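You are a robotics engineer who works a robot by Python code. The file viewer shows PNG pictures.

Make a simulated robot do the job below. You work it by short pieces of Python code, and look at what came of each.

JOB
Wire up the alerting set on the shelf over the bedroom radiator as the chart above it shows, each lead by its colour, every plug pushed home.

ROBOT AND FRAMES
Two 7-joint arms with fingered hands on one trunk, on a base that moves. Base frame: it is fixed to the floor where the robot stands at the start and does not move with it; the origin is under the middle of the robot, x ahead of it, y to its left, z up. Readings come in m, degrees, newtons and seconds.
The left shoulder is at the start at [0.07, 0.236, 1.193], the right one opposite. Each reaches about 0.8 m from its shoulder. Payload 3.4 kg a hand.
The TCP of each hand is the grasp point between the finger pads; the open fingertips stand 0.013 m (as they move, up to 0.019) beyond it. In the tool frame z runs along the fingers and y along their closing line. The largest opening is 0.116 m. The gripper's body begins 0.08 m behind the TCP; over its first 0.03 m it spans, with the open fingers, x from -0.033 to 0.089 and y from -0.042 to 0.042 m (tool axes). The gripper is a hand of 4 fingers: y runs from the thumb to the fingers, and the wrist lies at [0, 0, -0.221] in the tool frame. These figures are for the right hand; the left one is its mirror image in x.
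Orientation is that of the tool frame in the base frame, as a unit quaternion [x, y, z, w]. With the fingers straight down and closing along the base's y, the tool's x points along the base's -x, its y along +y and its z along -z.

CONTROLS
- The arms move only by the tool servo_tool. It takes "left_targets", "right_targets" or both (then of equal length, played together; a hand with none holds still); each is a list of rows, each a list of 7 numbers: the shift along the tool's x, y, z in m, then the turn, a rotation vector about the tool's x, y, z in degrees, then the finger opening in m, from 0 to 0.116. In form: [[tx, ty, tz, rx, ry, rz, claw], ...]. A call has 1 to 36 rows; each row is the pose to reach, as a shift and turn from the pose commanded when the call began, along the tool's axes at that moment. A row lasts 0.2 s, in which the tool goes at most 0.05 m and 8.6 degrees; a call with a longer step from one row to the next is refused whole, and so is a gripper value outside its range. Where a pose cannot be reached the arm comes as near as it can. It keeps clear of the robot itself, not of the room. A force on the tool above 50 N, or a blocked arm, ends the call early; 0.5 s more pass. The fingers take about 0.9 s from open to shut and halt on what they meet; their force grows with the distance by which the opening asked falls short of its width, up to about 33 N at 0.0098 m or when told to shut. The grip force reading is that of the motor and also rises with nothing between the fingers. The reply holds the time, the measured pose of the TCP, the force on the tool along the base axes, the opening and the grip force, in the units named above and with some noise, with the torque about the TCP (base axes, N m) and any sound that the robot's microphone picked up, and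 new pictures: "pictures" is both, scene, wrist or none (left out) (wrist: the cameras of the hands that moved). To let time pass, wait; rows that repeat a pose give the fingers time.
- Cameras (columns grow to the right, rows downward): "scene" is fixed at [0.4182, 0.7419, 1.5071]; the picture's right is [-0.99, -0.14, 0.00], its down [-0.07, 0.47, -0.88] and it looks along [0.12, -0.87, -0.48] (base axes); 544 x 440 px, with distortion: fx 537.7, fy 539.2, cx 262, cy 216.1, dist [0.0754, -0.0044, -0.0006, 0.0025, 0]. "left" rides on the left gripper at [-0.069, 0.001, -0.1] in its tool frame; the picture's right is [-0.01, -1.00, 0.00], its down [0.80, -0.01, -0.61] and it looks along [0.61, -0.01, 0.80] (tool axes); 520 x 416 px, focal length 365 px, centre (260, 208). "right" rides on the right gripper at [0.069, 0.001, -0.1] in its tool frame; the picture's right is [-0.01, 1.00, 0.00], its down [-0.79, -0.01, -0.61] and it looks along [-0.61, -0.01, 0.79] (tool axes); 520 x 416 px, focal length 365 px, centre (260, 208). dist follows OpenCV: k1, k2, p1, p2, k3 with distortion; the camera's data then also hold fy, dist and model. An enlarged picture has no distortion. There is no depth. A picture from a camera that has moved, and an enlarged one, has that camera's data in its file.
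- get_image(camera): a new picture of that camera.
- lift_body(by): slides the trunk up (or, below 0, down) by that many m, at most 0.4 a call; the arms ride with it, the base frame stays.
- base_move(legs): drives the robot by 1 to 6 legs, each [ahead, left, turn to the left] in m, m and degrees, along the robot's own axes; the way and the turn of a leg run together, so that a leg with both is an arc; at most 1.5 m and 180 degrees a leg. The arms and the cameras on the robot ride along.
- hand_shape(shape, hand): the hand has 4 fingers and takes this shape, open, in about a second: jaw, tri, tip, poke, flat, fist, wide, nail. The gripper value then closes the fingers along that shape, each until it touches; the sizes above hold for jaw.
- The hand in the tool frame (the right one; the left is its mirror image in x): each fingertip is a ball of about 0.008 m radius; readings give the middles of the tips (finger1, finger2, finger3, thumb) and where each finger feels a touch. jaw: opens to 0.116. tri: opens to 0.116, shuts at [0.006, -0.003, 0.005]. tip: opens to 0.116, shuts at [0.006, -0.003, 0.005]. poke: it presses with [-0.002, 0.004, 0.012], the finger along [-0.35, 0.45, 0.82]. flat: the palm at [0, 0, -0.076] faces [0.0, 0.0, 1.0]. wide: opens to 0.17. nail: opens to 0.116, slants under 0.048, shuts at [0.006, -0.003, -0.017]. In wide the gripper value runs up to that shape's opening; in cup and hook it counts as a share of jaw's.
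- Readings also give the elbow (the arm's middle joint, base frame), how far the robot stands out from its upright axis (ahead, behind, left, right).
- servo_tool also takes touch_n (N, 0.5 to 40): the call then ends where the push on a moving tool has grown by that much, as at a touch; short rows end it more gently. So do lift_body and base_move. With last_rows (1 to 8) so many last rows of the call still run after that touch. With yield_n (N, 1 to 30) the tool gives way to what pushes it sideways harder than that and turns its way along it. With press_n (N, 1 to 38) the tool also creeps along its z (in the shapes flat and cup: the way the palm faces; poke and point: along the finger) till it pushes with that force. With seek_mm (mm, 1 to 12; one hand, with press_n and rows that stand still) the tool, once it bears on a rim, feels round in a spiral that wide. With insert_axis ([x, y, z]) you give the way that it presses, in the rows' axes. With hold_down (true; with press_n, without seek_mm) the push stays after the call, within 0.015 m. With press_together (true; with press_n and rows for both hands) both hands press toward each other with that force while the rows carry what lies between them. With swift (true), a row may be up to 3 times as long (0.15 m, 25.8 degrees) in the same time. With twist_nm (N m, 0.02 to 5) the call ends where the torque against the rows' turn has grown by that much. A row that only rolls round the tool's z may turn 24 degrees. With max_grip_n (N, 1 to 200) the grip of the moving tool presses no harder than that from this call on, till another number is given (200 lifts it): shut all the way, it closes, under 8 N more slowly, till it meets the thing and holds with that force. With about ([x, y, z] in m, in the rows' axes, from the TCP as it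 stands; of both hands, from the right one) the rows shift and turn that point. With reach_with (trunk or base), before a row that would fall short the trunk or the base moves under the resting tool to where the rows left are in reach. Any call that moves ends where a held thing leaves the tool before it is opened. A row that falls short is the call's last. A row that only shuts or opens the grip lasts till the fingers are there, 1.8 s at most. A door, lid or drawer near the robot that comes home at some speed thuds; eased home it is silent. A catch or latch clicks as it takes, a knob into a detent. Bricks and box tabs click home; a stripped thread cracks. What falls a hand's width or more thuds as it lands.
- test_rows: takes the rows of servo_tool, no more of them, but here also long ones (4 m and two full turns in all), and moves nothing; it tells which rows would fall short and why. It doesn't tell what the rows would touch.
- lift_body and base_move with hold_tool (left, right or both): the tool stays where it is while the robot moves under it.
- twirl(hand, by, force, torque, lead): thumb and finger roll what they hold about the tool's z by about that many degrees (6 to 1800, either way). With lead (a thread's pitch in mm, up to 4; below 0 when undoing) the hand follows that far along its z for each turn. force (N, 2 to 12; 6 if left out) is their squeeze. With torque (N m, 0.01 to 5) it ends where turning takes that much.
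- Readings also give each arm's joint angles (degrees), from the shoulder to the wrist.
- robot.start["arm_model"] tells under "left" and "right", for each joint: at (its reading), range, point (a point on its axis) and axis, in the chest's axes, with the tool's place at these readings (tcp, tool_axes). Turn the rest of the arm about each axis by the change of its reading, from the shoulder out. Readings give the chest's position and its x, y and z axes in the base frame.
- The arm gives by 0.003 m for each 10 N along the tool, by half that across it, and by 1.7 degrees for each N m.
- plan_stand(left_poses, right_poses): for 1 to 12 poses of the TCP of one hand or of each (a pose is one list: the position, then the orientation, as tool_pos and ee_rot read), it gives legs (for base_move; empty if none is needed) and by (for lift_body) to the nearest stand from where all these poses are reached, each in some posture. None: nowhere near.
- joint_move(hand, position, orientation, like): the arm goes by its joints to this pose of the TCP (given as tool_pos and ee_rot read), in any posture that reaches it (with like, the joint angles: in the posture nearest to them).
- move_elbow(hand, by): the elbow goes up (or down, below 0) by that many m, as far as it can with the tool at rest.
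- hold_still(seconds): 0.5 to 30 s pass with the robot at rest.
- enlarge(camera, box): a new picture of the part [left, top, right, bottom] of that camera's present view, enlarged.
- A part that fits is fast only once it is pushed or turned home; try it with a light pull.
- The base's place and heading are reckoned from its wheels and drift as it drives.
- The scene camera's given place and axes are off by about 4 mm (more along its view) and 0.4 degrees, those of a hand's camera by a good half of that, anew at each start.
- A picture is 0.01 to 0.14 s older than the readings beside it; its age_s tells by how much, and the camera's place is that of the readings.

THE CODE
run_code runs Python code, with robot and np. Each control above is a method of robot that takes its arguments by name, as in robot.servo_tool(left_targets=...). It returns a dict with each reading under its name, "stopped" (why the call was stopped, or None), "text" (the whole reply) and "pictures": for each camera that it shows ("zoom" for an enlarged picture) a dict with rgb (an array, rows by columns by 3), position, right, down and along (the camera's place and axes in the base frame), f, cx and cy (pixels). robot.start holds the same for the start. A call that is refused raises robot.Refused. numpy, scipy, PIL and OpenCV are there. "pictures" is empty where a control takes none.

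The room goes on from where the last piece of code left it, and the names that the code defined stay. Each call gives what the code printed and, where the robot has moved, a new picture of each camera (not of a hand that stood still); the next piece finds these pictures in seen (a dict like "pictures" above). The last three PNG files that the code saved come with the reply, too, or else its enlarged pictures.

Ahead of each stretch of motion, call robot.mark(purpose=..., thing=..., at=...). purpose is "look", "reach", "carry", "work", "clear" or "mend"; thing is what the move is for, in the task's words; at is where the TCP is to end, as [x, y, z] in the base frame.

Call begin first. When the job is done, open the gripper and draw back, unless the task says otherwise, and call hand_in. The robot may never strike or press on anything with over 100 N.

Request:
begin()

```text
The code runs in /workdir/runs/start0.
time_s: 0.0
left_tool_pos: [0.5295, 0.205, 1.2397]
left_ee_rot: [0.001, 1.0, -0.001, -0.001]
left_contact_force: [0.9, 0.5, 0.0]
left_torque: [0.01, 0.02, 0.02]
left_opening: 0.1161
left_grip_force: 0.1
left_shape: jaw
left_fingertips: [[-0.0183, 0.0653, 0.0057], [0.0188, 0.0657, 0.0053], [0.0189, -0.0659, 0.0056], [-0.0191, -0.0664, 0.0053]]
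left_joint angles: [120.8, 27.9, -90.7, 59.5, -72.4, 115.2, -54.7]
left_elbow: [0.2907, 0.3399, 1.3252]
right_tool_pos: [0.2747, -0.0741, 1.2604]
right_ee_rot: [-0.001, 1.0, 0.0, -0.001]
right_contact_force: [-0.1, -0.5, -0.2]
right_torque: [0.02, -0.02, 0.03]
right_opening: 0.1159
right_grip_force: 0.0
right_shape: jaw
right_fingertips: [[0.0192, 0.0656, 0.0056], [-0.0189, 0.0664, 0.005], [-0.019, -0.0661, 0.0043], [0.0191, -0.0664, 0.0046]]
right_joint angles: [121.0, 28.0, -64.0, 108.0, 132.7, -115.1, 6.5]
right_elbow: [0.2823, -0.3439, 1.3344]
trunk travel left (down, up): [-0.7, 0.24]
robot x, y, heading: [-0.0014, -0.0023, 0.1]
stands out: [0.625, 0.263, 0.403, 0.41]
chest position: [0.0029, 0.0009, 1.1937]
chest axes: [[1.0, 0.0, -0.0028], [0.0, 1.0, -0.0003], [0.0028, 0.0003, 1.0]]
at 0 s; pictures: scene, right, left
```

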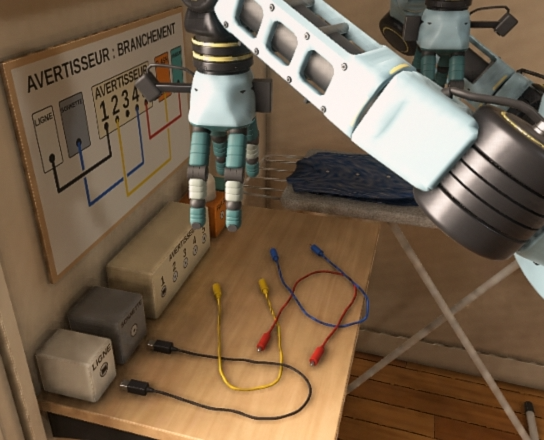

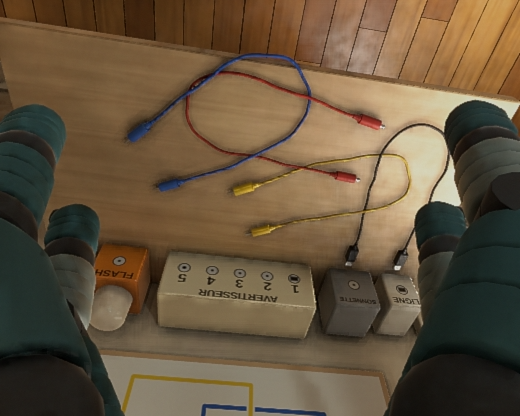

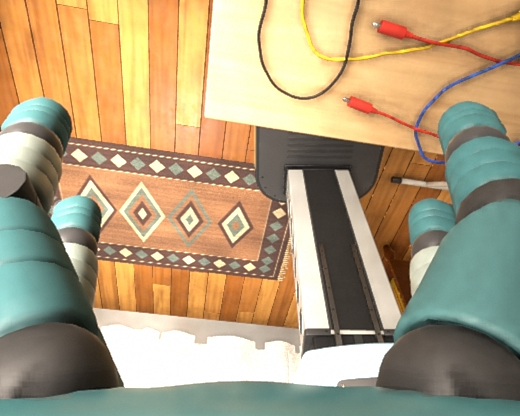

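```python
import pickle, cv2
from PIL import Image
print(robot.start.keys())
for k,p in robot.start['pictures'].items():
    print(k,{a:(b if a!='rgb' else b.shape) for a,b in p.items()})
print(robot.start['arm_model'])
r=robot.enlarge(camera='scene',box=[0,0,200,280])
print({a:(b if a!='rgb' else b.shape) for a,b in r['pictures']['zoom'].items()})
r=robot.enlarge(camera='scene',box=[20,170,240,420])
r=robot.enlarge(camera='scene',box=[180,220,400,430])
```

```text
dict_keys(['stopped', 'text', 'time_s', 'left_tool_pos', 'left_ee_rot', 'left_contact_force', 'left_torque', 'left_opening', 'left_grip_force', 'left_shape', 'left_fingertips', 'left_joint angles', 'left_elbow', 'right_tool_pos', 'right_ee_rot', 'right_contact_force', 'right_torque', 'right_opening', 'right_grip_force', 'right_shape', 'right_fingertips', 'right_joint angles', 'right_elbow', 'trunk travel left (down, up)', 'robot x, y, heading', 'stands out', 'chest position', 'chest axes', 'pictures', 'arm_model'])
scene {'position': array([0.4182, 0.7419, 1.5071]), 'right': array([-0.99  , -0.1408,  0.    ]), 'down': array([-0.0675,  0.4746, -0.8776]), 'along': array([ 0.1236, -0.8689, -0.4794]), 'f': 537.7, 'cx': 262.0, 'cy': 216.1, 'fy': 539.2, 'dist': array([ 0.0754, -0.0044, -0.0006,  0.0025,  0.    ]), 'model': 'radial', 'age_s': 0.107, 'rgb': (440, 544, 3)}
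right {'position': array([ 0.2059, -0.0731,  1.3588]), 'right': array([ 9.4e-03,  1.0e+00, -2.0e-04]), 'down': array([ 0.7947, -0.0073,  0.607 ]), 'along': array([ 0.607 , -0.006 , -0.7947]), 'f': 364.8, 'cx': 260.0, 'cy': 208.0, 'age_s': 0.106, 'rgb': (416, 520, 3)}
left {'position': array([0.5985, 0.204 , 1.3384]), 'right': array([ 9.8e-03, -1.0e+00,  9.0e-04]), 'down': array([-0.7939, -0.0072,  0.608 ]), 'along': array([-0.608 , -0.0068, -0.7939]), 'f': 364.8, 'cx': 260.0, 'cy': 208.0, 'age_s': 0.124, 'rgb': (416, 520, 3)}
{'left': {'at': [120.83, 27.9, -90.75, 59.45, -72.45, 115.21, -54.68], 'range': [[-66.0, 170.0], [-23.0, 147.0], [-147.0, 147.0], [2.0, 144.0], [-164.0, 164.0], [-115.0, 115.0], [-172.0, 172.0]], 'point': [[0.0667, 0.1689, 0.0003], [0.0667, 0.2358, 0.0003], [0.1289, 0.2742, 0.0377], [0.2856, 0.3384, 0.1314], [0.3699, 0.312, 0.181], [0.5218, 0.204, 0.2695], [0.5221, 0.204, 0.2145]], 'axis': [[0.0, -1.0, -0.0003], [-0.5149, -0.0002, 0.8572], [-0.7576, -0.4678, -0.4552], [0.5096, 0.0118, -0.8603], [-0.7363, 0.5233, -0.429], [0.5781, 0.8159, 0.0031], [-0.0046, -0.0006, 1.0]], 'slides': [False, False, False, False, False, False, False], 'tcp': [0.5228, 0.2041, 0.0481], 'tool_axes': [[-1.0, -0.0001, -0.0046], [-0.0001, 1.0, 0.0006], [0.0046, 0.0006, -1.0]]}, 'right': {'at': [121.04, 28.05, -64.03, 107.96, 132.72, -115.09, 6.5], 'range': [[-66.0, 170.0], [-23.0, 147.0], [-147.0, 147.0], [2.0, 144.0], [-164.0, 164.0], [-115.0, 115.0], [-172.0, 172.0]], 'point': [[0.0667, -0.1695, 0.0002], [0.0667, -0.2364, 0.0002], [0.1287, -0.275, 0.0377], [0.2771, -0.3423, 0.1422], [0.2887, -0.2607, 0.2011], [0.2671, -0.0751, 0.2886], [0.2673, -0.075, 0.2336]], 'axis': [[0.0, -1.0, -0.0003], [0.5179, 0.0002, -0.8554], [0.755, -0.4703, 0.457], [-0.6418, -0.3867, 0.6623], [-0.1046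, 0.8997, 0.4239], [0.9935, 0.1134, 0.0046], [0.0046, 0.0003, -1.0]], 'slides': [False, False, False, False, False, False, False], 'tcp': [0.2681, -0.075, 0.0672], 'tool_axes': [[-1.0, -0.0002, -0.0046], [-0.0002, 1.0, 0.0003], [0.0046, 0.0003, -1.0]]}}
{'position': array([0.4182, 0.7419, 1.5071]), 'right': array([-0.99  , -0.1408,  0.    ]), 'down': array([-0.0675,  0.4746, -0.8776]), 'along': array([ 0.1236, -0.8689, -0.4794]), 'f': 859.0, 'cx': 443.8, 'cy': 339.8, 'age_s': 0.107, 'rgb': (442, 544, 3)}
at 0 s; pictures: 002_zoom.png, 003_zoom.png, 004_zoom.png
```

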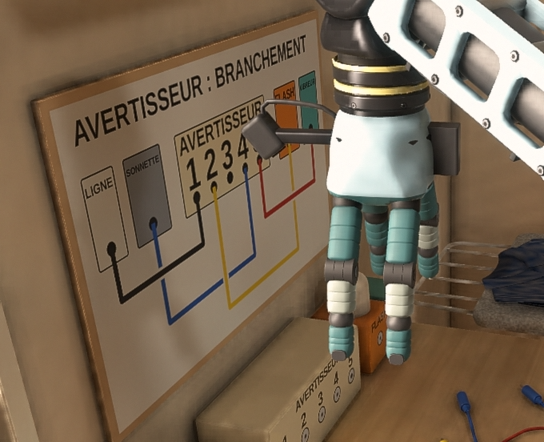

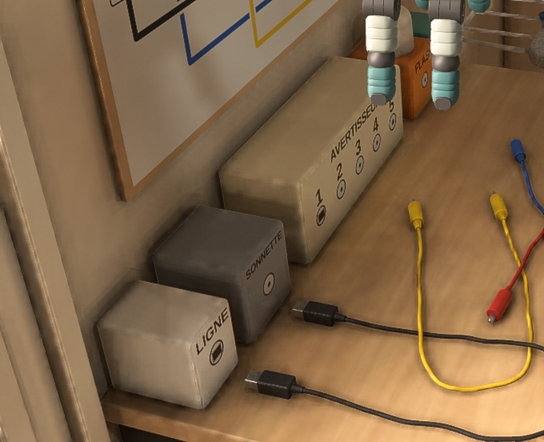

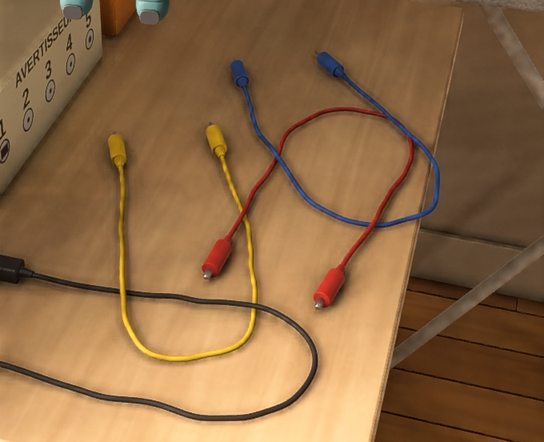

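```python
Z={}
def zoom(cam,box,name=None):
    r=robot.enlarge(camera=cam,box=box)
    p=r['pictures']['zoom']
    if name: Z[name]=p
    return p
S0=robot.start['pictures']
p=zoom('scene',[80,40,200,140],'chart')
p=zoom('right',[60,220,260,380],'r1')
p=zoom('right',[240,220,440,380],'r2')
```

```text
at 0 s; pictures: 005_zoom.png, 006_zoom.png, 007_zoom.png
```

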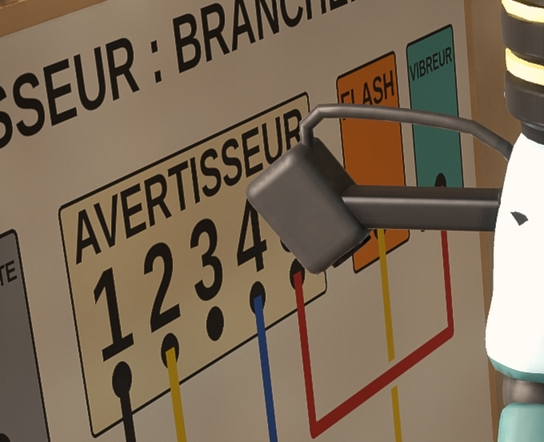

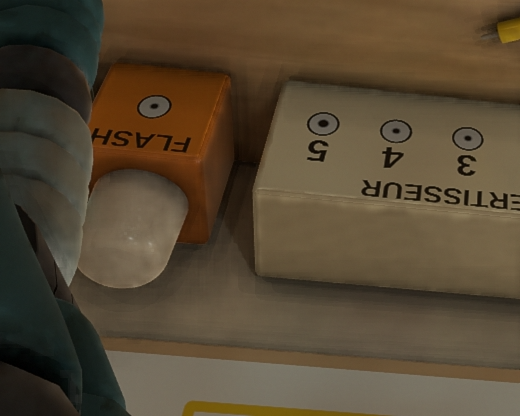

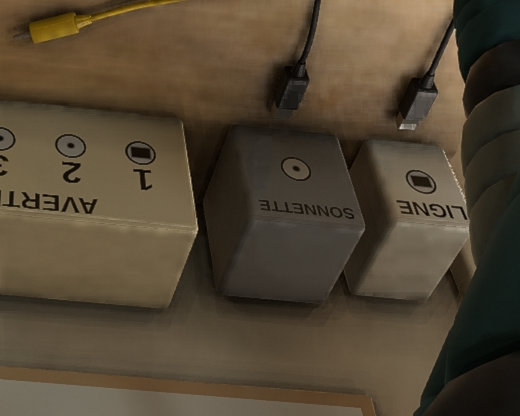

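```python
def ray(p,u,v):
    if 'dist' in p:
        K=np.array([[p['f'],0,p['cx']],[0,p['fy'],p['cy']],[0,0,1]])
        x,y=cv2.undistortPoints(np.array([[[u,v]]],float),K,p['dist'])[0,0]
    else:
        x,y=(u-p['cx'])/p['f'],(v-p['cy'])/p['f']
    d=p['along']+x*p['right']+y*p['down']
    return np.array(p['position']),d/np.linalg.norm(d)
def proj(p,X):
    X=np.array(X,float)-p['position']
    c=np.array([X@p['right'],X@p['down'],X@p['along']])
    if 'dist' in p:
        K=np.array([[p['f'],0,p['cx']],[0,p['fy'],p['cy']],[0,0,1]])
        return cv2.projectPoints(c[None],np.zeros(3),np.zeros(3),K,p['dist'])[0][0,0]
    return np.array([p['cx']+p['f']*c[0]/c[2],p['cy']+p['f']*c[1]/c[2]])
def tri(*obs):
    A=np.zeros((3,3));b=np.zeros(3);rs=[]
    for p,u,v in obs:
        o,d=ray(p,u,v);M=np.eye(3)-np.outer(d,d);A+=M;b+=M@o;rs.append((o,M))
    X=np.linalg.solve(A,b)
    return X,[round(float(np.linalg.norm(M@(X-o)))*1000,1) for o,M in rs]
def onz(p,u,v,z):
    o,d=ray(p,u,v);return o+d*(z-o[2])/d[2]
def onplane(p,u,v,P,n):
    o,d=ray(p,u,v);return o+d*((np.array(P)-o)@n)/(d@n)
np.set_printoptions(precision=4,suppress=True)
p=zoom('scene',[80,310,190,400],'s_lig')
p=zoom('scene',[140,220,250,310],'s_av')
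p=zoom('right',[330,230,430,310],'r_lig')
```

```text
at 0 s; pictures: 008_zoom.png, 009_zoom.png, 010_zoom.png
```

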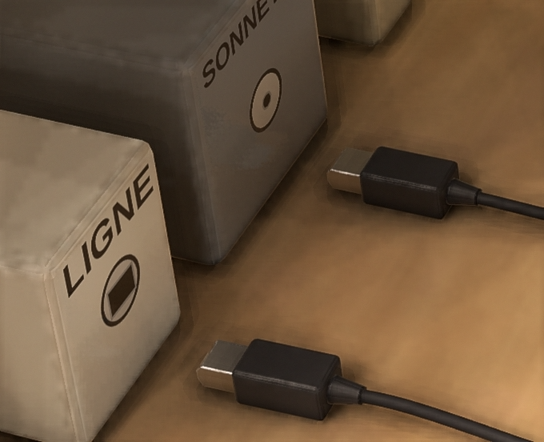

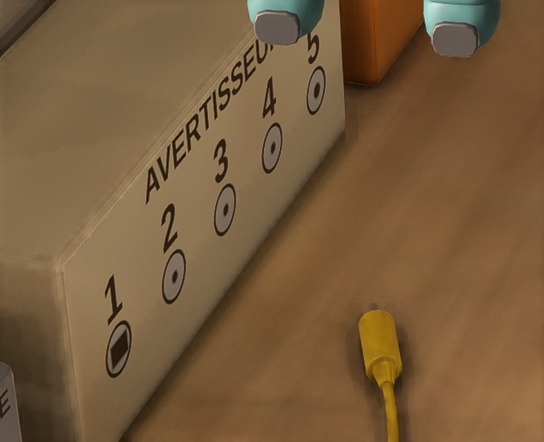

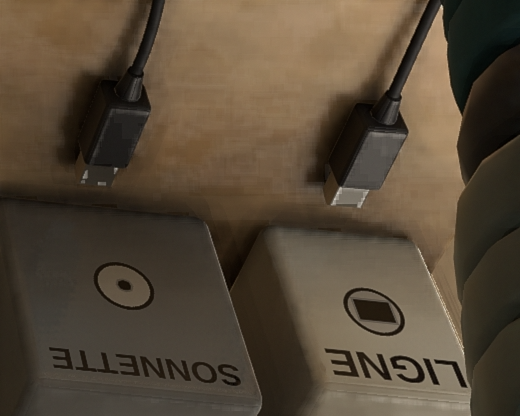

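```python
print('LIGNE',tri((Z['s_lig'],120.5,290),(Z['r_lig'],374.5,311)))
print('SONN',tri((Z['s_lig'],266,100),(Z['r_lig'],124,285)))
print('A1',tri((Z['s_av'],119,349),(Z['r2'],141,153)))
print('A2',tri((Z['s_av'],175,277),(Z['r2'],71,145.5)))
print('A3',tri((Z['s_av'],225.5,210),(Z['r1'],467.5,138.5)))
print('A4',tri((Z['s_av'],273,148),(Z['r1'],396,131)))
print('A5',tri((Z['s_av'],316.5,91),(Z['r1'],323,123.5)))
print('blackA tip',tri((Z['s_lig'],205,363),(Z['r_lig'],345,203)))
print('blackB tip',tri((Z['s_lig'],335,168),(Z['r_lig'],97,183)))
print('blackA cord',tri((Z['s_lig'],362,395),(Z['r_lig'],393,95)))
print('blackB cord',tri((Z['s_lig'],479,197),(Z['r_lig'],136,71)))
p=zoom('right',[110,100,230,200],'r_blue')
p=zoom('right',[215,160,315,245],'r_yel')
p=zoom('right',[310,100,410,195],'r_red')
```

```text
LIGNE (array([0.7344, 0.1816, 0.9195]), [1.6, 1.6])
SONN (array([0.721 , 0.0916, 0.9187]), [1.8, 1.8])
A1 (array([ 0.7048, -0.0172,  0.9181]), [1.8, 1.8])
A2 (array([ 0.6975, -0.0654,  0.9175]), [1.9, 1.9])
A3 (array([ 0.6908, -0.1141,  0.9168]), [1.9, 1.9])
A4 (array([ 0.6836, -0.1623,  0.9165]), [2.0, 2.0])
A5 (array([ 0.6768, -0.2111,  0.9156]), [2.1, 2.1])
blackA tip (array([0.714 , 0.1764, 0.887 ]), [1.5, 1.5])
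blackB tip (array([0.7028, 0.0859, 0.8869]), [1.4, 1.4])
blackA cord (array([0.6618, 0.1816, 0.8862]), [1.8, 1.8])
blackB cord (array([0.6505, 0.0919, 0.8857]), [2.0, 2.0])
at 0 s; pictures: 011_zoom.png, 012_zoom.png, 013_zoom.png
```

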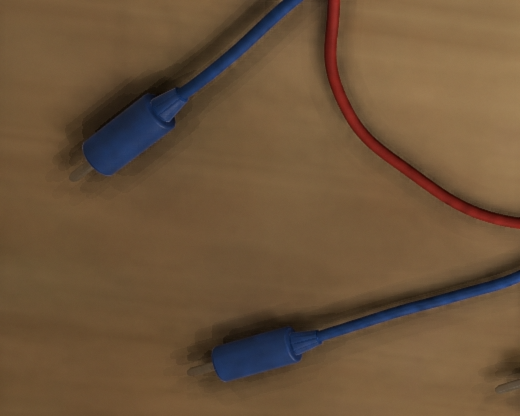

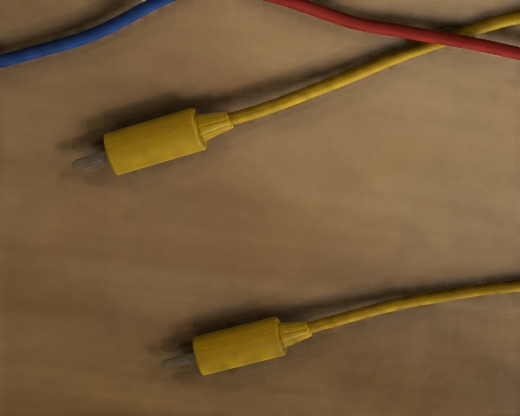

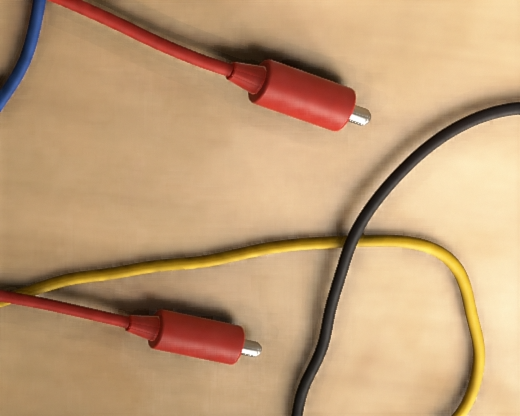

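```python
p=zoom('scene',[255,225,345,295],'s_blue')
p=zoom('scene',[200,265,290,335],'s_yel')
p=zoom('scene',[245,315,335,385],'s_red')
```

```text
at 0 s; pictures: 014_zoom.png, 015_zoom.png, 016_zoom.png
```

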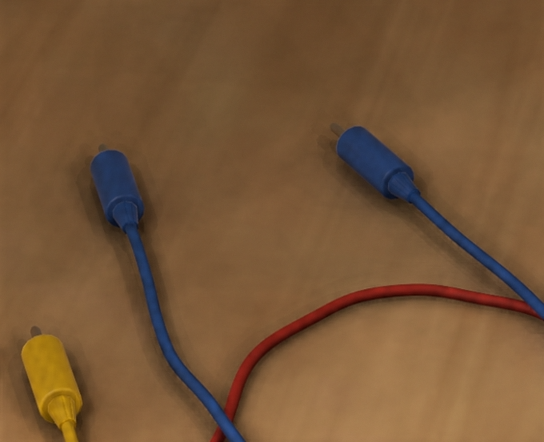

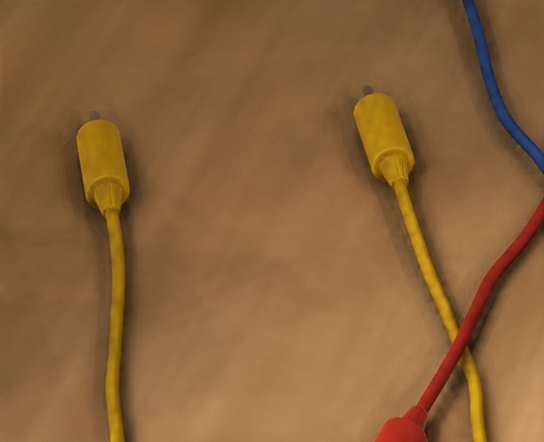

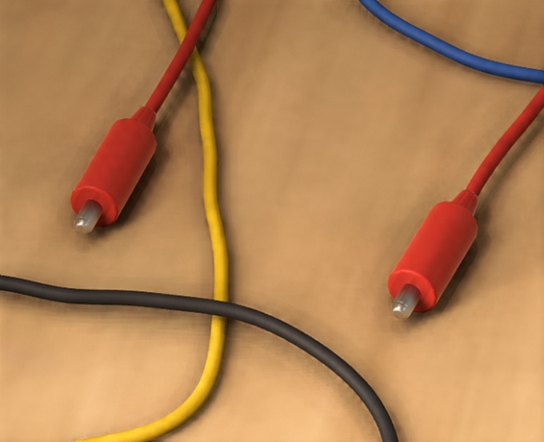

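```python
def pr(n,a,b):
    A,ra=tri(*a);B,rb=tri(*b);d=A-B
    print(n,'tip',A,ra,'cord',B,rb,'len',round(np.linalg.norm(d),4),'yaw',round(np.degrees(np.arctan2(d[1],d[0])),1))
pr('blue1(near units)',[(Z['s_blue'],102,147),(Z['r_blue'],190,372)],[(Z['s_blue'],130,226),(Z['r_blue'],320,337)])
pr('blue2',[(Z['s_blue'],333,124),(Z['r_blue'],71,179)],[(Z['s_blue'],413,195),(Z['r_blue'],182,94)])
pr('yel1(near units)',[(Z['s_yel'],95,113),(Z['r_yel'],163,365)],[(Z['s_yel'],112,212),(Z['r_yel'],310,328)])
pr('yel2',[(Z['s_yel'],367,87),(Z['r_yel'],73,164)],[(Z['s_yel'],399,183),(Z['r_yel'],231,120)])
pr('red1',[(Z['s_red'],82,227),(Z['r_red'],262,350)],[(Z['s_red'],149,110),(Z['r_red'],129,323)])
pr('red2',[(Z['s_red'],401,312),(Z['r_red'],371,118)],[(Z['s_red'],470,192),(Z['r_red'],230,70)])
p=zoom('left',[330,0,450,130],'l_red')
p=zoom('scene',[160,160,250,250],'s_far')
p=zoom('right',[0,180,160,340],'r_far')
```

```text
blue1(near units) tip [ 0.535  -0.247   0.8823] [3.2, 3.2] cord [ 0.5185 -0.1948  0.884 ] [3.3, 3.3] len 0.0548 yaw -72.5
blue2 tip [ 0.4531 -0.273   0.8833] [3.6, 3.6] cord [ 0.4218 -0.228   0.8841] [3.9, 3.9] len 0.0547 yaw -55.2
yel1(near units) tip [ 0.629  -0.1037  0.8843] [2.3, 2.3] cord [ 0.6119 -0.0518  0.885 ] [2.5, 2.5] len 0.0546 yaw -71.8
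yel2 tip [ 0.5427 -0.1303  0.884 ] [3.1, 3.1] cord [ 0.525  -0.0786  0.8853] [3.0, 3.0] len 0.0547 yaw -71.1
red1 tip [0.5163 0.0778 0.8872] [2.7, 2.7] cord [0.5042 0.0295 0.8884] [2.8, 2.8] len 0.0498 yaw 75.8
red2 tip [0.4284 0.0982 0.888 ] [2.7, 2.7] cord [0.412  0.0508 0.8888] [3.2, 3.2] len 0.0502 yaw 70.9
at 0 s; pictures: 017_zoom.png, 018_zoom.png, 019_zoom.png
```

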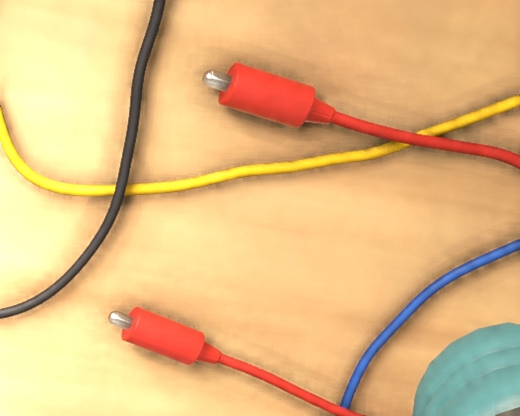

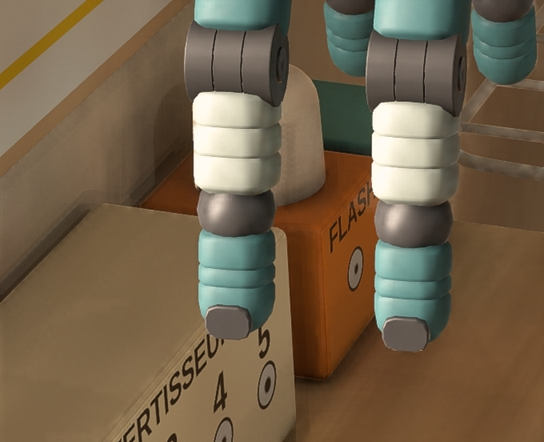

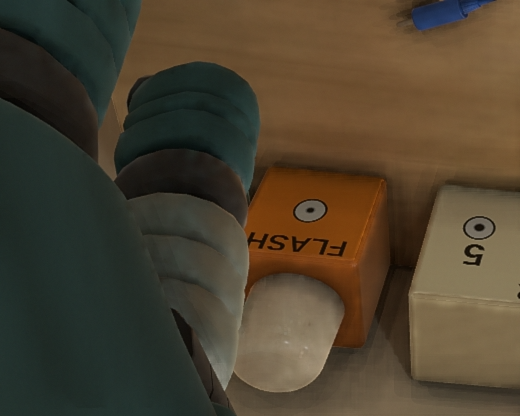

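```python
from scipy.spatial.transform import Rotation as Rot, Slerp
from scipy.optimize import least_squares
print('FLASH',tri((Z['s_far'],356,269),(Z['r_far'],310,210)))
print('red1 3cam',tri((Z['s_red'],82,227),(Z['r_red'],262,350),(Z['l_red'],204,78)), tri((Z['r_red'],129,323),(Z['l_red'],333,116)))
print('red2 3cam',tri((Z['s_red'],401,312),(Z['r_red'],371,118),(Z['l_red'],110,317)), tri((Z['r_red'],230,70),(Z['l_red'],219,357)))
AM=robot.start['arm_model']
st=robot.start
def fk(h,q,chest=None):
    m=AM[h];R=np.eye(3);t=np.zeros(3);pts=[]
    for i in range(7):
        a=np.array(m['axis'][i]);a=a/np.linalg.norm(a);p=np.array(m['point'][i])
        pts.append(R@p+t)
        Ri=Rot.from_rotvec(a*np.radians(q[i]-m['at'][i])).as_matrix()
        t=t+R@(p-Ri@p);R=R@Ri
    P=R@np.array(m['tcp'])+t;T=R@np.array(m['tool_axes']).T
    c=np.array(st['chest position']) if chest is None else np.array(chest)
    return P+c,T,np.array(pts)+c
def Rtool(h,yaw,pitch,cam='wall'):
    # plug points along yaw; fingers lean forward by pitch
    u=np.array([np.cos(np.radians(yaw)),np.sin(np.radians(yaw)),0]);up=np.array([0,0,1.])
    z=np.sin(np.radians(pitch))*u-np.cos(np.radians(pitch))*up
    f=np.cos(np.radians(pitch))*u+np.sin(np.radians(pitch))*up
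    s=1 if cam=='wall' else -1
    x=f*s*(1 if h=='right' else -1)
    return np.stack([x,np.cross(z,x),z],1)
def ik(h,P,T,q0,chest=None,w=0.002):
    rg=np.array(AM[h]['range'])
    def f(q):
        p,t,_=fk(h,q,chest)
        return np.r_[(p-P)*100,Rot.from_matrix(t@T.T).as_rotvec()*20,w*(q-q0)]
    s=least_squares(f,np.clip(q0,rg[:,0]+1,rg[:,1]-1),bounds=(rg[:,0],rg[:,1]))
    return s.x,np.linalg.norm(s.fun[:6])
for h in ['left','right']:
    print(h,fk(h,st[h+'_joint angles'])[0])
    P,T,pts=fk(h,np.zeros(7));print(P,T,pts)
    P,T,pts=fk(h,np.array([0,0,0,90,0,0,0.]));print(P,T)
```

```text
FLASH (array([ 0.661 , -0.3219,  0.9141]), [2.3, 2.3])
red1 3cam (array([0.5155, 0.0773, 0.888 ]), [3.1, 2.5, 1.4]) (array([0.5019, 0.0291, 0.8884]), [1.3, 1.3])
red2 3cam (array([0.4283, 0.0976, 0.8881]), [2.6, 2.9, 0.9]) (array([0.4106, 0.0508, 0.8865]), [1.5, 1.5])
left [0.5255 0.2045 1.2417]
[0.0718 0.237  0.3956] [[-0.0002  1.      0.0028]
 [ 1.      0.0002  0.0003]
 [ 0.0003  0.0028 -1.    ]] [[0.0696 0.1698 1.194 ]
 [0.0696 0.2367 1.194 ]
 [0.0698 0.2367 1.1119]
 [0.0991 0.2368 0.9206]
 [0.0706 0.2368 0.8234]
 [0.0712 0.2369 0.617 ]
 [0.0713 0.2369 0.562 ]]
[0.624  0.2369 0.8934] [[-0.     -0.0028  1.    ]
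 [ 1.     -0.0002  0.    ]
 [ 0.0002  1.      0.0028]]
right [ 0.2708 -0.074   1.2607]
[ 0.0718 -0.2351  0.3954] [[ 0.      1.      0.0026]
 [ 1.     -0.      0.0005]
 [ 0.0005  0.0026 -1.    ]] [[ 0.0696 -0.1686  1.1939]
 [ 0.0696 -0.2355  1.1939]
 [ 0.0698 -0.2355  1.1118]
 [ 0.099  -0.2354  0.9204]
 [ 0.0706 -0.2353  0.8232]
 [ 0.0712 -0.2352  0.6168]
 [ 0.0714 -0.2352  0.5618]]
[ 0.6239 -0.2353  0.8932] [[-0.0001 -0.0026  1.    ]
 [ 1.     -0.0004  0.0001]
 [ 0.0004  1.      0.0026]]
at 0 s; pictures: none, as the robot has not moved
```

```python
YAW=-8.3
U=np.array([np.cos(np.radians(YAW)),np.sin(np.radians(YAW)),0]);V=np.array([-U[1],U[0],0]);W=np.array([0,0,1.])
SOCK={'LIGNE':[0.7344,0.1816,0.9185],'SONN':[0.721,0.0916,0.9185],'A1':[0.7048,-0.0172,0.918],'A2':[0.6975,-0.0654,0.918],'A3':[0.6908,-0.1141,0.918],'A4':[0.6836,-0.1623,0.918],'A5':[0.6768,-0.2111,0.918],'FLASH':[0.661,-0.3219,0.918],'VIB':[0.648,-0.412,0.918]}
SOCK={k:np.array(v) for k,v in SOCK.items()}
PL={'blackA':([0.686,0.179,0.886],-6),'blackB':([0.675,0.089,0.886],-6),'blue1':([0.527,-0.221,0.886],-72),'blue2':([0.437,-0.25,0.886],-55),'yel1':([0.62,-0.078,0.886],-72),'yel2':([0.534,-0.104,0.886],-71),'red1':([0.51,0.055,0.886],76),'red2':([0.42,0.075,0.886],71)}
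rng=np.random.default_rng(0)
def best(h,P,T,chest=None,n=6):
    rg=np.array(AM[h]['range']);out=[]
    for i in range(n):
        q0=np.array([40,30,-20,60,0,0,0.])+rng.normal(size=7)*[20,15,30,20,70,40,70]
        q,e=ik(h,P,T,q0,chest)
        out.append((round(e,1),-np.min(np.minimum(q-rg[:,0],rg[:,1]-q)),q))
    out.sort(key=lambda a:a[:2]);return out[0]
for pitch in (20,35):
  print('pitch',pitch)
  for h in ('left','right'):
    sh=np.array([0.0696,0.2367 if h=='left' else -0.2355,1.194]);s=''
    for k,(P,y) in PL.items():
        T=Rtool(h,y,pitch);w=np.array(P)-0.221*T[:,2];s+=f' {k}:{np.linalg.norm(w-sh):.3f}'
    for k,P in SOCK.items():
        T=Rtool(h,YAW,pitch);w=P-0.018*U-0.221*T[:,2];s+=f' {k}:{np.linalg.norm(w-sh):.3f}'
    print(h,s)
for cam in('wall','robot'):
    for k in('blackA','blackB'):
        P,y=PL[k];print(cam,k,best('left',np.array(P),Rtool('left',y,35,cam)))
    for k in('yel1','blue2','red1','red2'):
        P,y=PL[k];print(cam,k,best('right',np.array(P),Rtool('right',y,35,cam)))
    for k in('A2','VIB'):
        print(cam,k,best('right',SOCK[k]-0.018*U,Rtool('right',YAW,35,cam)))
```

```text
pitch 20
left  blackA:0.553 blackB:0.557 blue1:0.589 blue2:0.544 yel1:0.589 yel2:0.525 red1:0.503 red2:0.413 LIGNE:0.578 SONN:0.578 A1:0.597 A2:0.612 A3:0.631 A4:0.652 A5:0.677 FLASH:0.742 VIB:0.803
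right  blackA:0.694 blackB:0.634 blue1:0.454 blue2:0.343 yel1:0.583 yel2:0.495 red1:0.485 red2:0.416 LIGNE:0.719 SONN:0.658 A1:0.594 A2:0.570 A3:0.550 A4:0.533 A5:0.520 FLASH:0.509 VIB:0.517
pitch 35
left  blackA:0.508 blackB:0.514 blue1:0.552 blue2:0.500 yel1:0.561 yel2:0.494 red1:0.526 red2:0.437 LIGNE:0.531 SONN:0.532 A1:0.553 A2:0.568 A3:0.588 A4:0.611 A5:0.638 FLASH:0.706 VIB:0.770
right  blackA:0.663 blackB:0.600 blue1:0.457 blue2:0.333 yel1:0.596 yel2:0.508 red1:0.461 red2:0.385 LIGNE:0.688 SONN:0.623 A1:0.555 A2:0.530 A3:0.508 A4:0.489 A5:0.476 FLASH:0.463 VIB:0.472
wall blackA (np.float64(0.0), np.float64(-48.86304221570232), array([ 55.4488,  25.863 , -55.1682,  69.0268,  38.4919, -62.8606,
       119.8099]))
wall blackB (np.float64(0.0), np.float64(-32.52357415053602), array([ 49.6863,   9.5236, -44.2553,  66.7942,  21.0093, -70.0525,
       120.7225]))
wall yel1 (np.float64(1.1), np.float64(-1.216281373417214), array([  75.1711,  -21.7837,  -84.0892,   11.5048, -137.5558,   87.6231,
         19.322 ]))
wall blue2 (np.float64(0.0), np.float64(-4.5970970834203655), array([  50.1745,   48.0088,  -72.5546,  121.5427, -149.2121,  110.4029,
         27.8228]))
wall red1 (np.float64(0.0), np.float64(-46.87861451377242), array([  65.2904,   23.8786,  -80.3525,   86.4136, -101.752 ,   54.2684,
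       -108.5235]))
wall red2 (np.float64(0.0), np.float64(-35.517133450566476), array([ 32.6728,  17.42  , -54.0562, 108.4829,  43.9232, -76.62  ,
        81.9842]))
wall A2 (np.float64(0.0), np.float64(-22.174911032408318), array([  70.9523,    9.3392,  -75.8622,   59.6813, -141.8251,   71.2122,
        -28.4063]))
wall VIB (np.float64(0.0), np.float64(-48.742913849455974), array([ 39.5091,  51.2936, -32.6631,  82.6739,  45.6773, -66.2571,
       113.9381]))
robot blackA (np.float64(0.0), np.float64(-52.456075504417385), array([ 63.0393,  29.4561, -69.0683,  69.0654,  46.4343, -58.183 ,
       -54.3064]))
robot blackB (np.float64(0.0), np.float64(-38.02775514637579), array([ 56.6384,  15.0278, -58.1759,  66.8346,  31.1177, -66.5626,
       -51.5842]))
robot yel1 (np.float64(1.1), np.float64(-1.188588989925499), array([ 75.3931, -21.8114, -85.92  ,  11.3901,  44.3584, -87.4486,
        19.4099]))
robot blue2 (np.float64(0.0), np.float64(-8.906225487108593), array([ -1.2238, -14.0938, -10.9196, 121.5367, -45.8665, -99.7759,
       -43.8665]))
robot red1 (np.float64(0.0), np.float64(-44.02540369644655), array([  54.7759,   21.0254,  -66.4707,   86.4536,   69.0618,  -63.0612,
       -111.5349]))
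robot red2 (np.float64(0.0), np.float64(-35.485104734073275), array([  50.2232,   25.7446,  -72.1817,  108.5149, -126.2104,   64.0472,
         93.6591]))
robot A2 (np.float64(0.0), np.float64(-30.755863892854784), array([ 66.1005,   7.7559, -66.892 ,  59.7142,  30.82  , -73.7909,
       -32.335 ]))
robot VIB (np.float64(0.0), np.float64(-55.96135968770183), array([ 51.9077,  58.8928, -53.7528,  82.6969,  54.2318, -59.0386,
       -59.2192]))
at 0 s; pictures: none, as the robot has not moved
```

```python
robot.mark(purpose='reach',thing='black lead, plug for LIGNE',at=[0.686,0.179,0.886])
r=robot.hand_shape(shape='tip',hand='left')
print(r['text'])
p=zoom('scene',[140,60,320,250],'s_hand')
```

```text
time_s: 0.9
left_tool_pos: [0.5297, 0.2051, 1.2395]
left_ee_rot: [0.001, 1.0, -0.001, -0.001]
left_contact_force: [-0.1, -0.2, 1.0]
left_torque: [-0.04, 0.05, 0.04]
left_opening: 0.1161
left_grip_force: 0.1
left_shape: tip
left_fingertips: [[-0.0183, 0.0653, 0.0057], [0.0188, 0.0657, 0.0053], [0.0189, -0.0659, 0.0056], [-0.0191, -0.0664, 0.0053]]
left_joint angles: [120.8, 27.8, -90.8, 59.3, -72.5, 115.2, -54.8]
left_elbow: [0.2907, 0.3366, 1.3243]
right_tool_pos: [0.2751, -0.0739, 1.2601]
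right_ee_rot: [-0.001, 1.0, 0.0, -0.001]
right_contact_force: [0.4, -0.5, 0.2]
right_torque: [-0.02, 0.01, -0.03]
right_opening: 0.1159
right_grip_force: 0.1
right_shape: jaw
right_fingertips: [[0.0192, 0.0656, 0.0056], [-0.0189, 0.0664, 0.005], [-0.019, -0.0661, 0.0043], [0.0191, -0.0664, 0.0046]]
right_joint angles: [121.0, 28.0, -64.1, 107.9, 132.7, -115.1, 6.5]
right_elbow: [0.2823, -0.3439, 1.3344]
trunk travel left (down, up): [-0.7, 0.24]
robot x, y, heading: [-0.0014, -0.0023, 0.1]
stands out: [0.626, 0.263, 0.402, 0.41]
chest position: [0.0029, 0.0009, 1.1937]
chest axes: [[1.0, 0.0, -0.0028], [0.0, 1.0, -0.0003], [0.0028, 0.0003, 1.0]]
at 1 s; pictures: scene, 021_zoom.png
```

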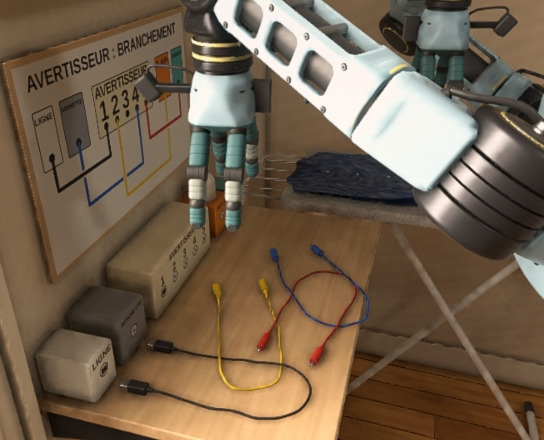

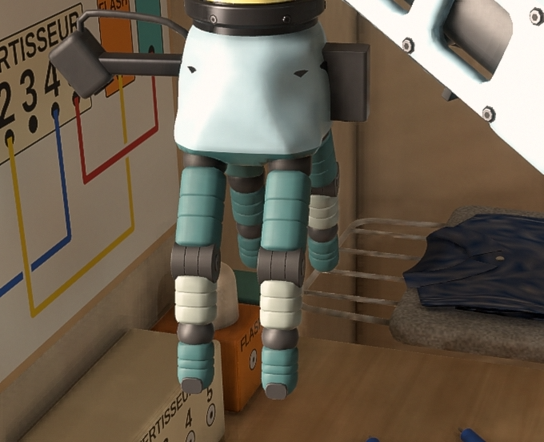

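```python
LAST={'r':r}
def upd(r):
    if 'left_tool_pos' in r: LAST['r']=r
    return r
def pose(h,r=None):
    r=r or LAST['r']
    return np.array(r[h+'_tool_pos'],float),Rot.from_quat(r[h+'_ee_rot']).as_matrix()
def show(r,h):
    P,T=pose(h,r)
    print('t',r['time_s'],'stopped',r['stopped'],'| pos',P,'z',T[:,2],'y',T[:,1],'F',r[h+'_contact_force'],'M',r[h+'_torque'],'open',r[h+'_opening'],'grip',r[h+'_grip_force'])
    print('   tips',r[h+'_fingertips'],'q',r[h+'_joint angles'],'chest',r['chest position'])
    known=('time_s','left_','right_','trunk travel','robot x','stands out','chest ')
    for l in r['text'].split('\n'):
        if not l.startswith(known) or (l.startswith(h) and not any(k in l for k in('tool_pos','ee_rot','contact_force','_torque','_opening','grip_force','_shape','_fingertips','joint angles','_elbow'))): print('   >',l)
def path(h,wps,v=0.04,w=7.0,start=None,g0=None,ease=True,nmin=2):
    """rows through waypoints [(P,R,opening)], corners rounded, eased at the ends"""
    P0,T0=start or pose(h)
    g0=LAST['r'][h+'_opening'] if g0 is None else g0
    Ps=[P0]+[np.array(a[0],float) for a in wps];Ts=[T0]+[a[1] for a in wps];gs=[min(g0,0.116)]+[a[2] for a in wps]
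    s=[0]
    for i in range(1,len(Ps)):
        s.append(s[-1]+max(np.linalg.norm(Ps[i]-Ps[i-1])/v,np.degrees(Rot.from_matrix(Ts[i]@Ts[i-1].T).magnitude())/w,1e-3))
    s=np.array(s);L=s[-1];sl=Slerp(s,Rot.from_matrix(np.array(Ts)))
    n=max(nmin,int(np.ceil(L+(1.5 if ease else 0))))
    wt=np.ones(n)
    if ease and n>=5: wt[[0,-1]]=0.45;wt[[1,-2]]=0.85
    ss=np.minimum(np.cumsum(wt)/wt.sum()*L,L)
    Ps=np.array(Ps);rows=[];ab=[]
    for k,x in enumerate(ss):
        hw=min(0.7,x,L-x) if len(wps)>1 else 0
        xs=x+np.linspace(-hw,hw,7)
        P=np.array([np.interp(xs,s,Ps[:,j]).mean() for j in range(3)]);T=sl(x).as_matrix();g=float(np.interp(x,s,gs))
        rows.append([*map(float,T0.T@(P-P0)),*map(float,np.degrees(Rot.from_matrix(T0.T@T).as_rotvec())),g])
    return rows
def go(h,wps,v=0.04,w=7.0,start=None,g0=None,ease=True,nmin=2,hold=0,test=True,**kw):
    rows=path(h,wps,v,w,start,g0,ease,nmin)
    rows+= [rows[-1]]*hold
    r=upd(robot.servo_tool(**{h+'_targets':rows},**kw));show(r,h);return r
def test(h,wps,**kw):
    rows=path(h,wps,**kw);t=robot.test_rows(**{h+'_targets':rows});print(len(rows),'rows:',t['text']);return t
T=Rtool('left',-6,30)
hov=np.array([0.686,0.179,0.886])-0.085*T[:,2]
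t=test('left',[(hov,T,0.036)])
```

```text
10 rows: every row is in reach
left fingertips at the last pose, as now bent (base frame): [[0.668, 0.247, 0.964], [0.636, 0.251, 0.945], [0.622, 0.119, 0.945], [0.655, 0.116, 0.964]]
at 1 s; pictures: scene
```

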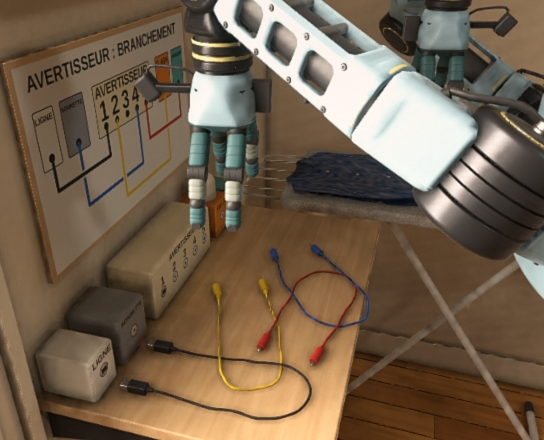

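```python
r=go('left',[(hov,T,0.036)])
```

```text
t 4.2 stopped None | pos [0.6433 0.1853 0.959 ] z [ 0.5003 -0.0492 -0.8644] y [0.1027 0.9947 0.0029] F [0.3, -0.1, 0.8] M [-0.02, 0.01, 0.04] open 0.0352 grip 0.0
   tips [[-0.0191, 0.0256, 0.0047], [0.0191, 0.0244, 0.0047], [0.0193, -0.0251, 0.0049], [-0.0192, -0.0264, 0.0045]] q [96.6, 38.9, -106.5, 85.6, -106.6, 56.2, -41.5] chest [0.003, 0.001, 1.1935]
   > left joints allow a turn about the tool's z of: [130.0, -220.0]
at 4 s; pictures: scene, left
```

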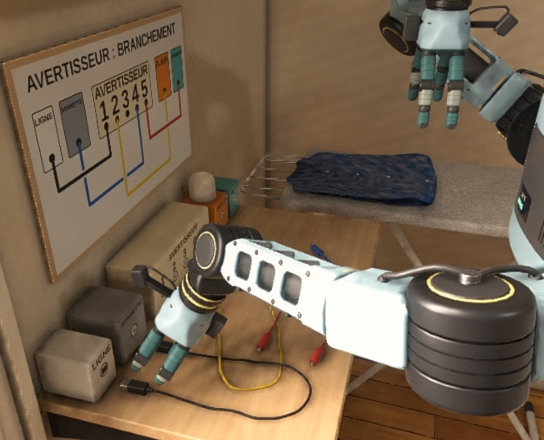

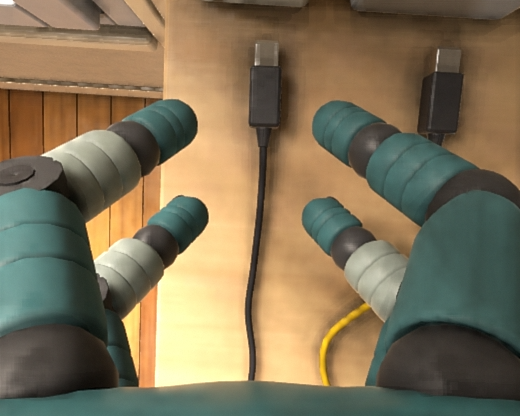

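```python
S1=dict(seen)
p=zoom('scene',[20,20,200,220],'chart2')
p=zoom('scene',[175,160,260,240],'s_far2')
p=zoom('left',[200,20,330,160],'l_blkA')
L0=S0['left']
print('shelf edge',[onz(L0,u,v,0.879) for u,v in[(205,117),(415,150),(215,0)]], [onz(S0['right'],u,v,0.879) for u,v in[(0,20),(520,98)]])
print('base outline',[onz(L0,u,v,0.25) for u,v in[(256,130),(382,150),(260,190),(375,195)]])
print('iron leg',[onz(L0,u,v,0.01) for u,v in[(392,180),(445,186)]])
print('scene iron legs',[onz(S0['scene'],u,v,0.0) for u,v in[(352,390),(490,436),(528,410)]])
```

```text
shelf edge [array([0.3986, 0.2748, 0.879 ]), array([ 0.352 , -0.0182,  0.879 ]), array([0.5355, 0.2526, 0.879 ])] [array([ 0.2885, -0.3829,  0.879 ]), array([0.3894, 0.2747, 0.879 ])]
base outline [array([0.0821, 0.2107, 0.25  ]), array([ 0.0135, -0.2118,  0.25  ]), array([-0.1529,  0.1955,  0.25  ]), array([-0.1713, -0.2256,  0.25  ])]
iron leg [array([-0.2608, -0.3779,  0.01  ]), array([-0.2899, -0.6177,  0.01  ])]
scene iron legs [array([ 0.2958, -0.7274,  0.    ]), array([-0.1488, -0.6011,  0.    ]), array([-0.3014, -0.7343,  0.    ])]
at 4 s; pictures: 027_zoom.png, 028_zoom.png, 029_zoom.png
```

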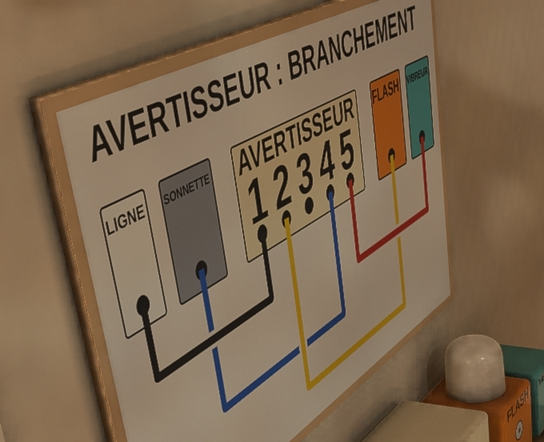

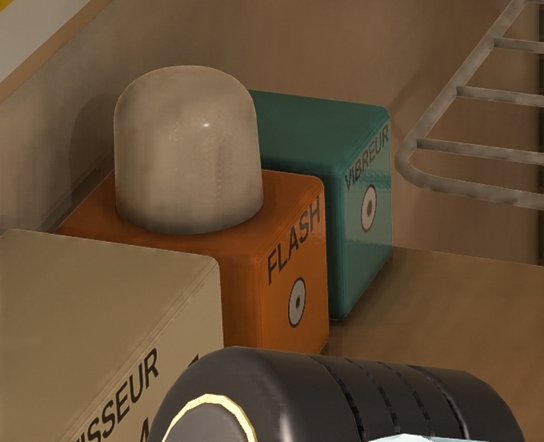

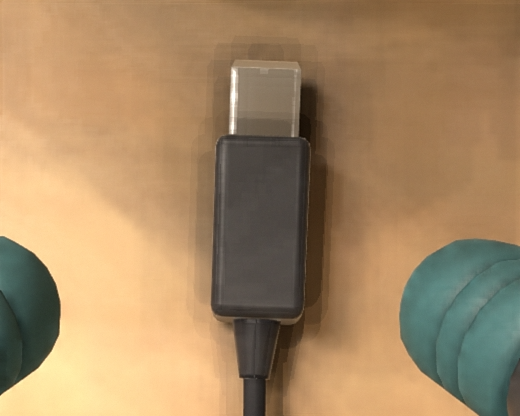

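```python
p=Z['l_blkA']
print('tip',tri((Z['s_lig'],205,363),(Z['r_lig'],345,203),(p,266,64)))
print('cord',tri((Z['s_lig'],362,395),(Z['r_lig'],393,95),(p,255,377)))
# top corners of the body
for n,a,b,c in [('FL',(236,372),(370,189),(217,138)),('FR',(255,340),(333,186),(310,139)),('BL',(322,388),(408,133),(211,314)),('BR',(339,356),(370,129),(305,317))]:
    print(n,tri((Z['s_lig'],*a),(p,*c)),onz(p,*c,0.893))
print('nose',onz(p,231,68,0.890),onz(p,301,69,0.890),onz(p,229,135,0.890))
face=lambda pic,u,v: onplane(pic,u,v,SOCK['A3'],U)
print('VIB',face(Z['s_far2'],369,208),onz(Z['s_far2'],369,208,0.9145),'FLASH',face(Z['s_far2'],297,303),onz(Z['s_far2'],297,303,0.916))
print('tops',face(Z['s_av'],62,267),face(Z['s_lig'],50,270),face(Z['s_lig'],195,65),face(Z['s_far2'],325,178),face(Z['s_far2'],389,108))
ch=np.array(st['chest position'])+[0.14,0,0.0]
for k in('blackA','blackB','blue1','blue2'):
    P,y=PL[k];T=Rtool('left',y,0,'robot');print(k,best('left',np.array(P)-0.019*T[:,0],T,ch))
for k in('LIGNE','SONN','A1'):
    print(k,best('left',SOCK[k]-0.037*U,Rtool('left',YAW,0,'robot'),ch))
for k in('yel1','yel2','blue1','blue2','red1','red2'):
    P,y=PL[k];T=Rtool('right',y,0,'robot');print(k,best('right',np.array(P)+0.019*T[:,0],T,ch))
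for k in('A2','A5','VIB'):
    print(k,best('right',SOCK[k]-0.037*U,Rtool('right',YAW,0,'robot'),ch))
```

```text
tip (array([0.7127, 0.1753, 0.8871]), [2.5, 1.3, 2.3])
cord (array([0.6604, 0.1812, 0.8869]), [2.7, 1.2, 1.8])
FL (array([0.6997, 0.1836, 0.8939]), [1.7, 1.7]) [0.6982 0.1832 0.893 ]
FR (array([0.699 , 0.1682, 0.8919]), [2.1, 2.1]) [0.6966 0.1678 0.893 ]
BL (array([0.671 , 0.1875, 0.8958]), [1.6, 1.6]) [0.6697 0.187  0.893 ]
BR (array([0.67  , 0.1721, 0.8939]), [2.5, 2.5]) [0.6677 0.1712 0.893 ]
nose [0.71   0.1798 0.89  ] [0.7087 0.1681 0.89  ] [0.6993 0.1811 0.89  ]
VIB [ 0.648  -0.4077  0.9186] [ 0.6496 -0.4156  0.9145] FLASH [ 0.6612 -0.3168  0.9189] [ 0.6624 -0.322   0.916 ]
tops [0.71   0.0176 0.9799] [0.7384 0.2121 0.9578] [0.7262 0.1288 0.9654] [ 0.6557 -0.3545  0.9585] [ 0.6437 -0.4373  0.9537]
blackA (np.float64(0.0), np.float64(-23.833180160407508), array([ 67.1506,  35.9325, -72.837 ,  83.5582,  71.5445, -91.1668,
       -51.3349]))
blackB (np.float64(0.0), np.float64(-7.6632877554867065), array([  50.175 ,   14.103 ,  -47.5526,   80.5972,   44.8394, -107.3367,
        -51.737 ]))
blue1 (np.float64(0.8), np.float64(-2.2024728707492613e-09), array([ 73.9006, -23.    , -89.6383,  57.2704,  73.9199, -85.8406,
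       -81.4437]))
blue2 (np.float64(2.2), np.float64(-5.851532591805153e-09), array([ 67.9027, -23.    , -90.0008,  73.6326,  67.7779, -87.7544,
       -48.8514]))
LIGNE (np.float64(0.0), np.float64(-30.573354128025898), array([ 84.5669,  33.7125, -91.6514,  74.7774, -93.0254,  84.4266,
       122.966 ]))
SONN (np.float64(0.0), np.float64(-35.638373700378), array([  91.0493,   21.6015, -101.9041,   73.1761,  -85.5336,   79.3616,
        132.7326]))
A1 (np.float64(0.0), np.float64(-3.3906561832752544), array([  52.3424,  -12.5362,  -33.5804,   61.9526,   20.7158, -111.6093,
        -59.8141]))
yel1 (np.float64(0.0), np.float64(-19.537033273463166), array([ 107.0034,   15.0868, -127.463 ,   89.8691,  -70.4456,   58.7103,
       -134.3236]))
yel2 (np.float64(0.0), np.float64(-29.712140435468697), array([  91.9428,   34.5229, -108.0349,  114.2879,   84.5224,  -73.9601,
         61.2726]))
blue1 (np.float64(0.0), np.float64(-20.578780086100025), array([ 62.9461,  60.028 , -77.627 , 123.4212,  72.8742, -87.9738,
        44.2531]))
blue2 (np.float64(0.1), np.float64(-2.842170943040401e-14), array([-39.5854, 129.6391,  13.9707, 144.    ,  83.0038, -47.4884,
        40.5137]))
red1 (np.float64(0.0), np.float64(-20.742285518178917), array([ 68.1113,  12.208 , -84.9725, 101.2549,  69.1849, -94.2577,
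       -78.6619]))
red2 (np.float64(0.0), np.float64(-28.589419358520146), array([  84.9712,    5.5894, -102.4571,  113.0183,  -99.632 ,   80.1022,
        127.7958]))
A2 (np.float64(0.0), np.float64(-24.50904546298277), array([ 78.0144,  19.3989, -82.9405,  77.1569,  78.4376, -90.491 ,
       -24.6709]))
A5 (np.float64(0.0), np.float64(-25.051127430938237), array([ 89.3233,  45.7523, -98.7144,  94.2898, -91.0581,  80.9784,
       146.9489]))
VIB (np.float64(0.0), np.float64(-22.27505264559875), array([ 51.0606,  68.3093, -51.1154,  92.7788,  76.6983, -92.7249,
       -62.2529]))
at 4 s; pictures: none, as the robot has not moved
```

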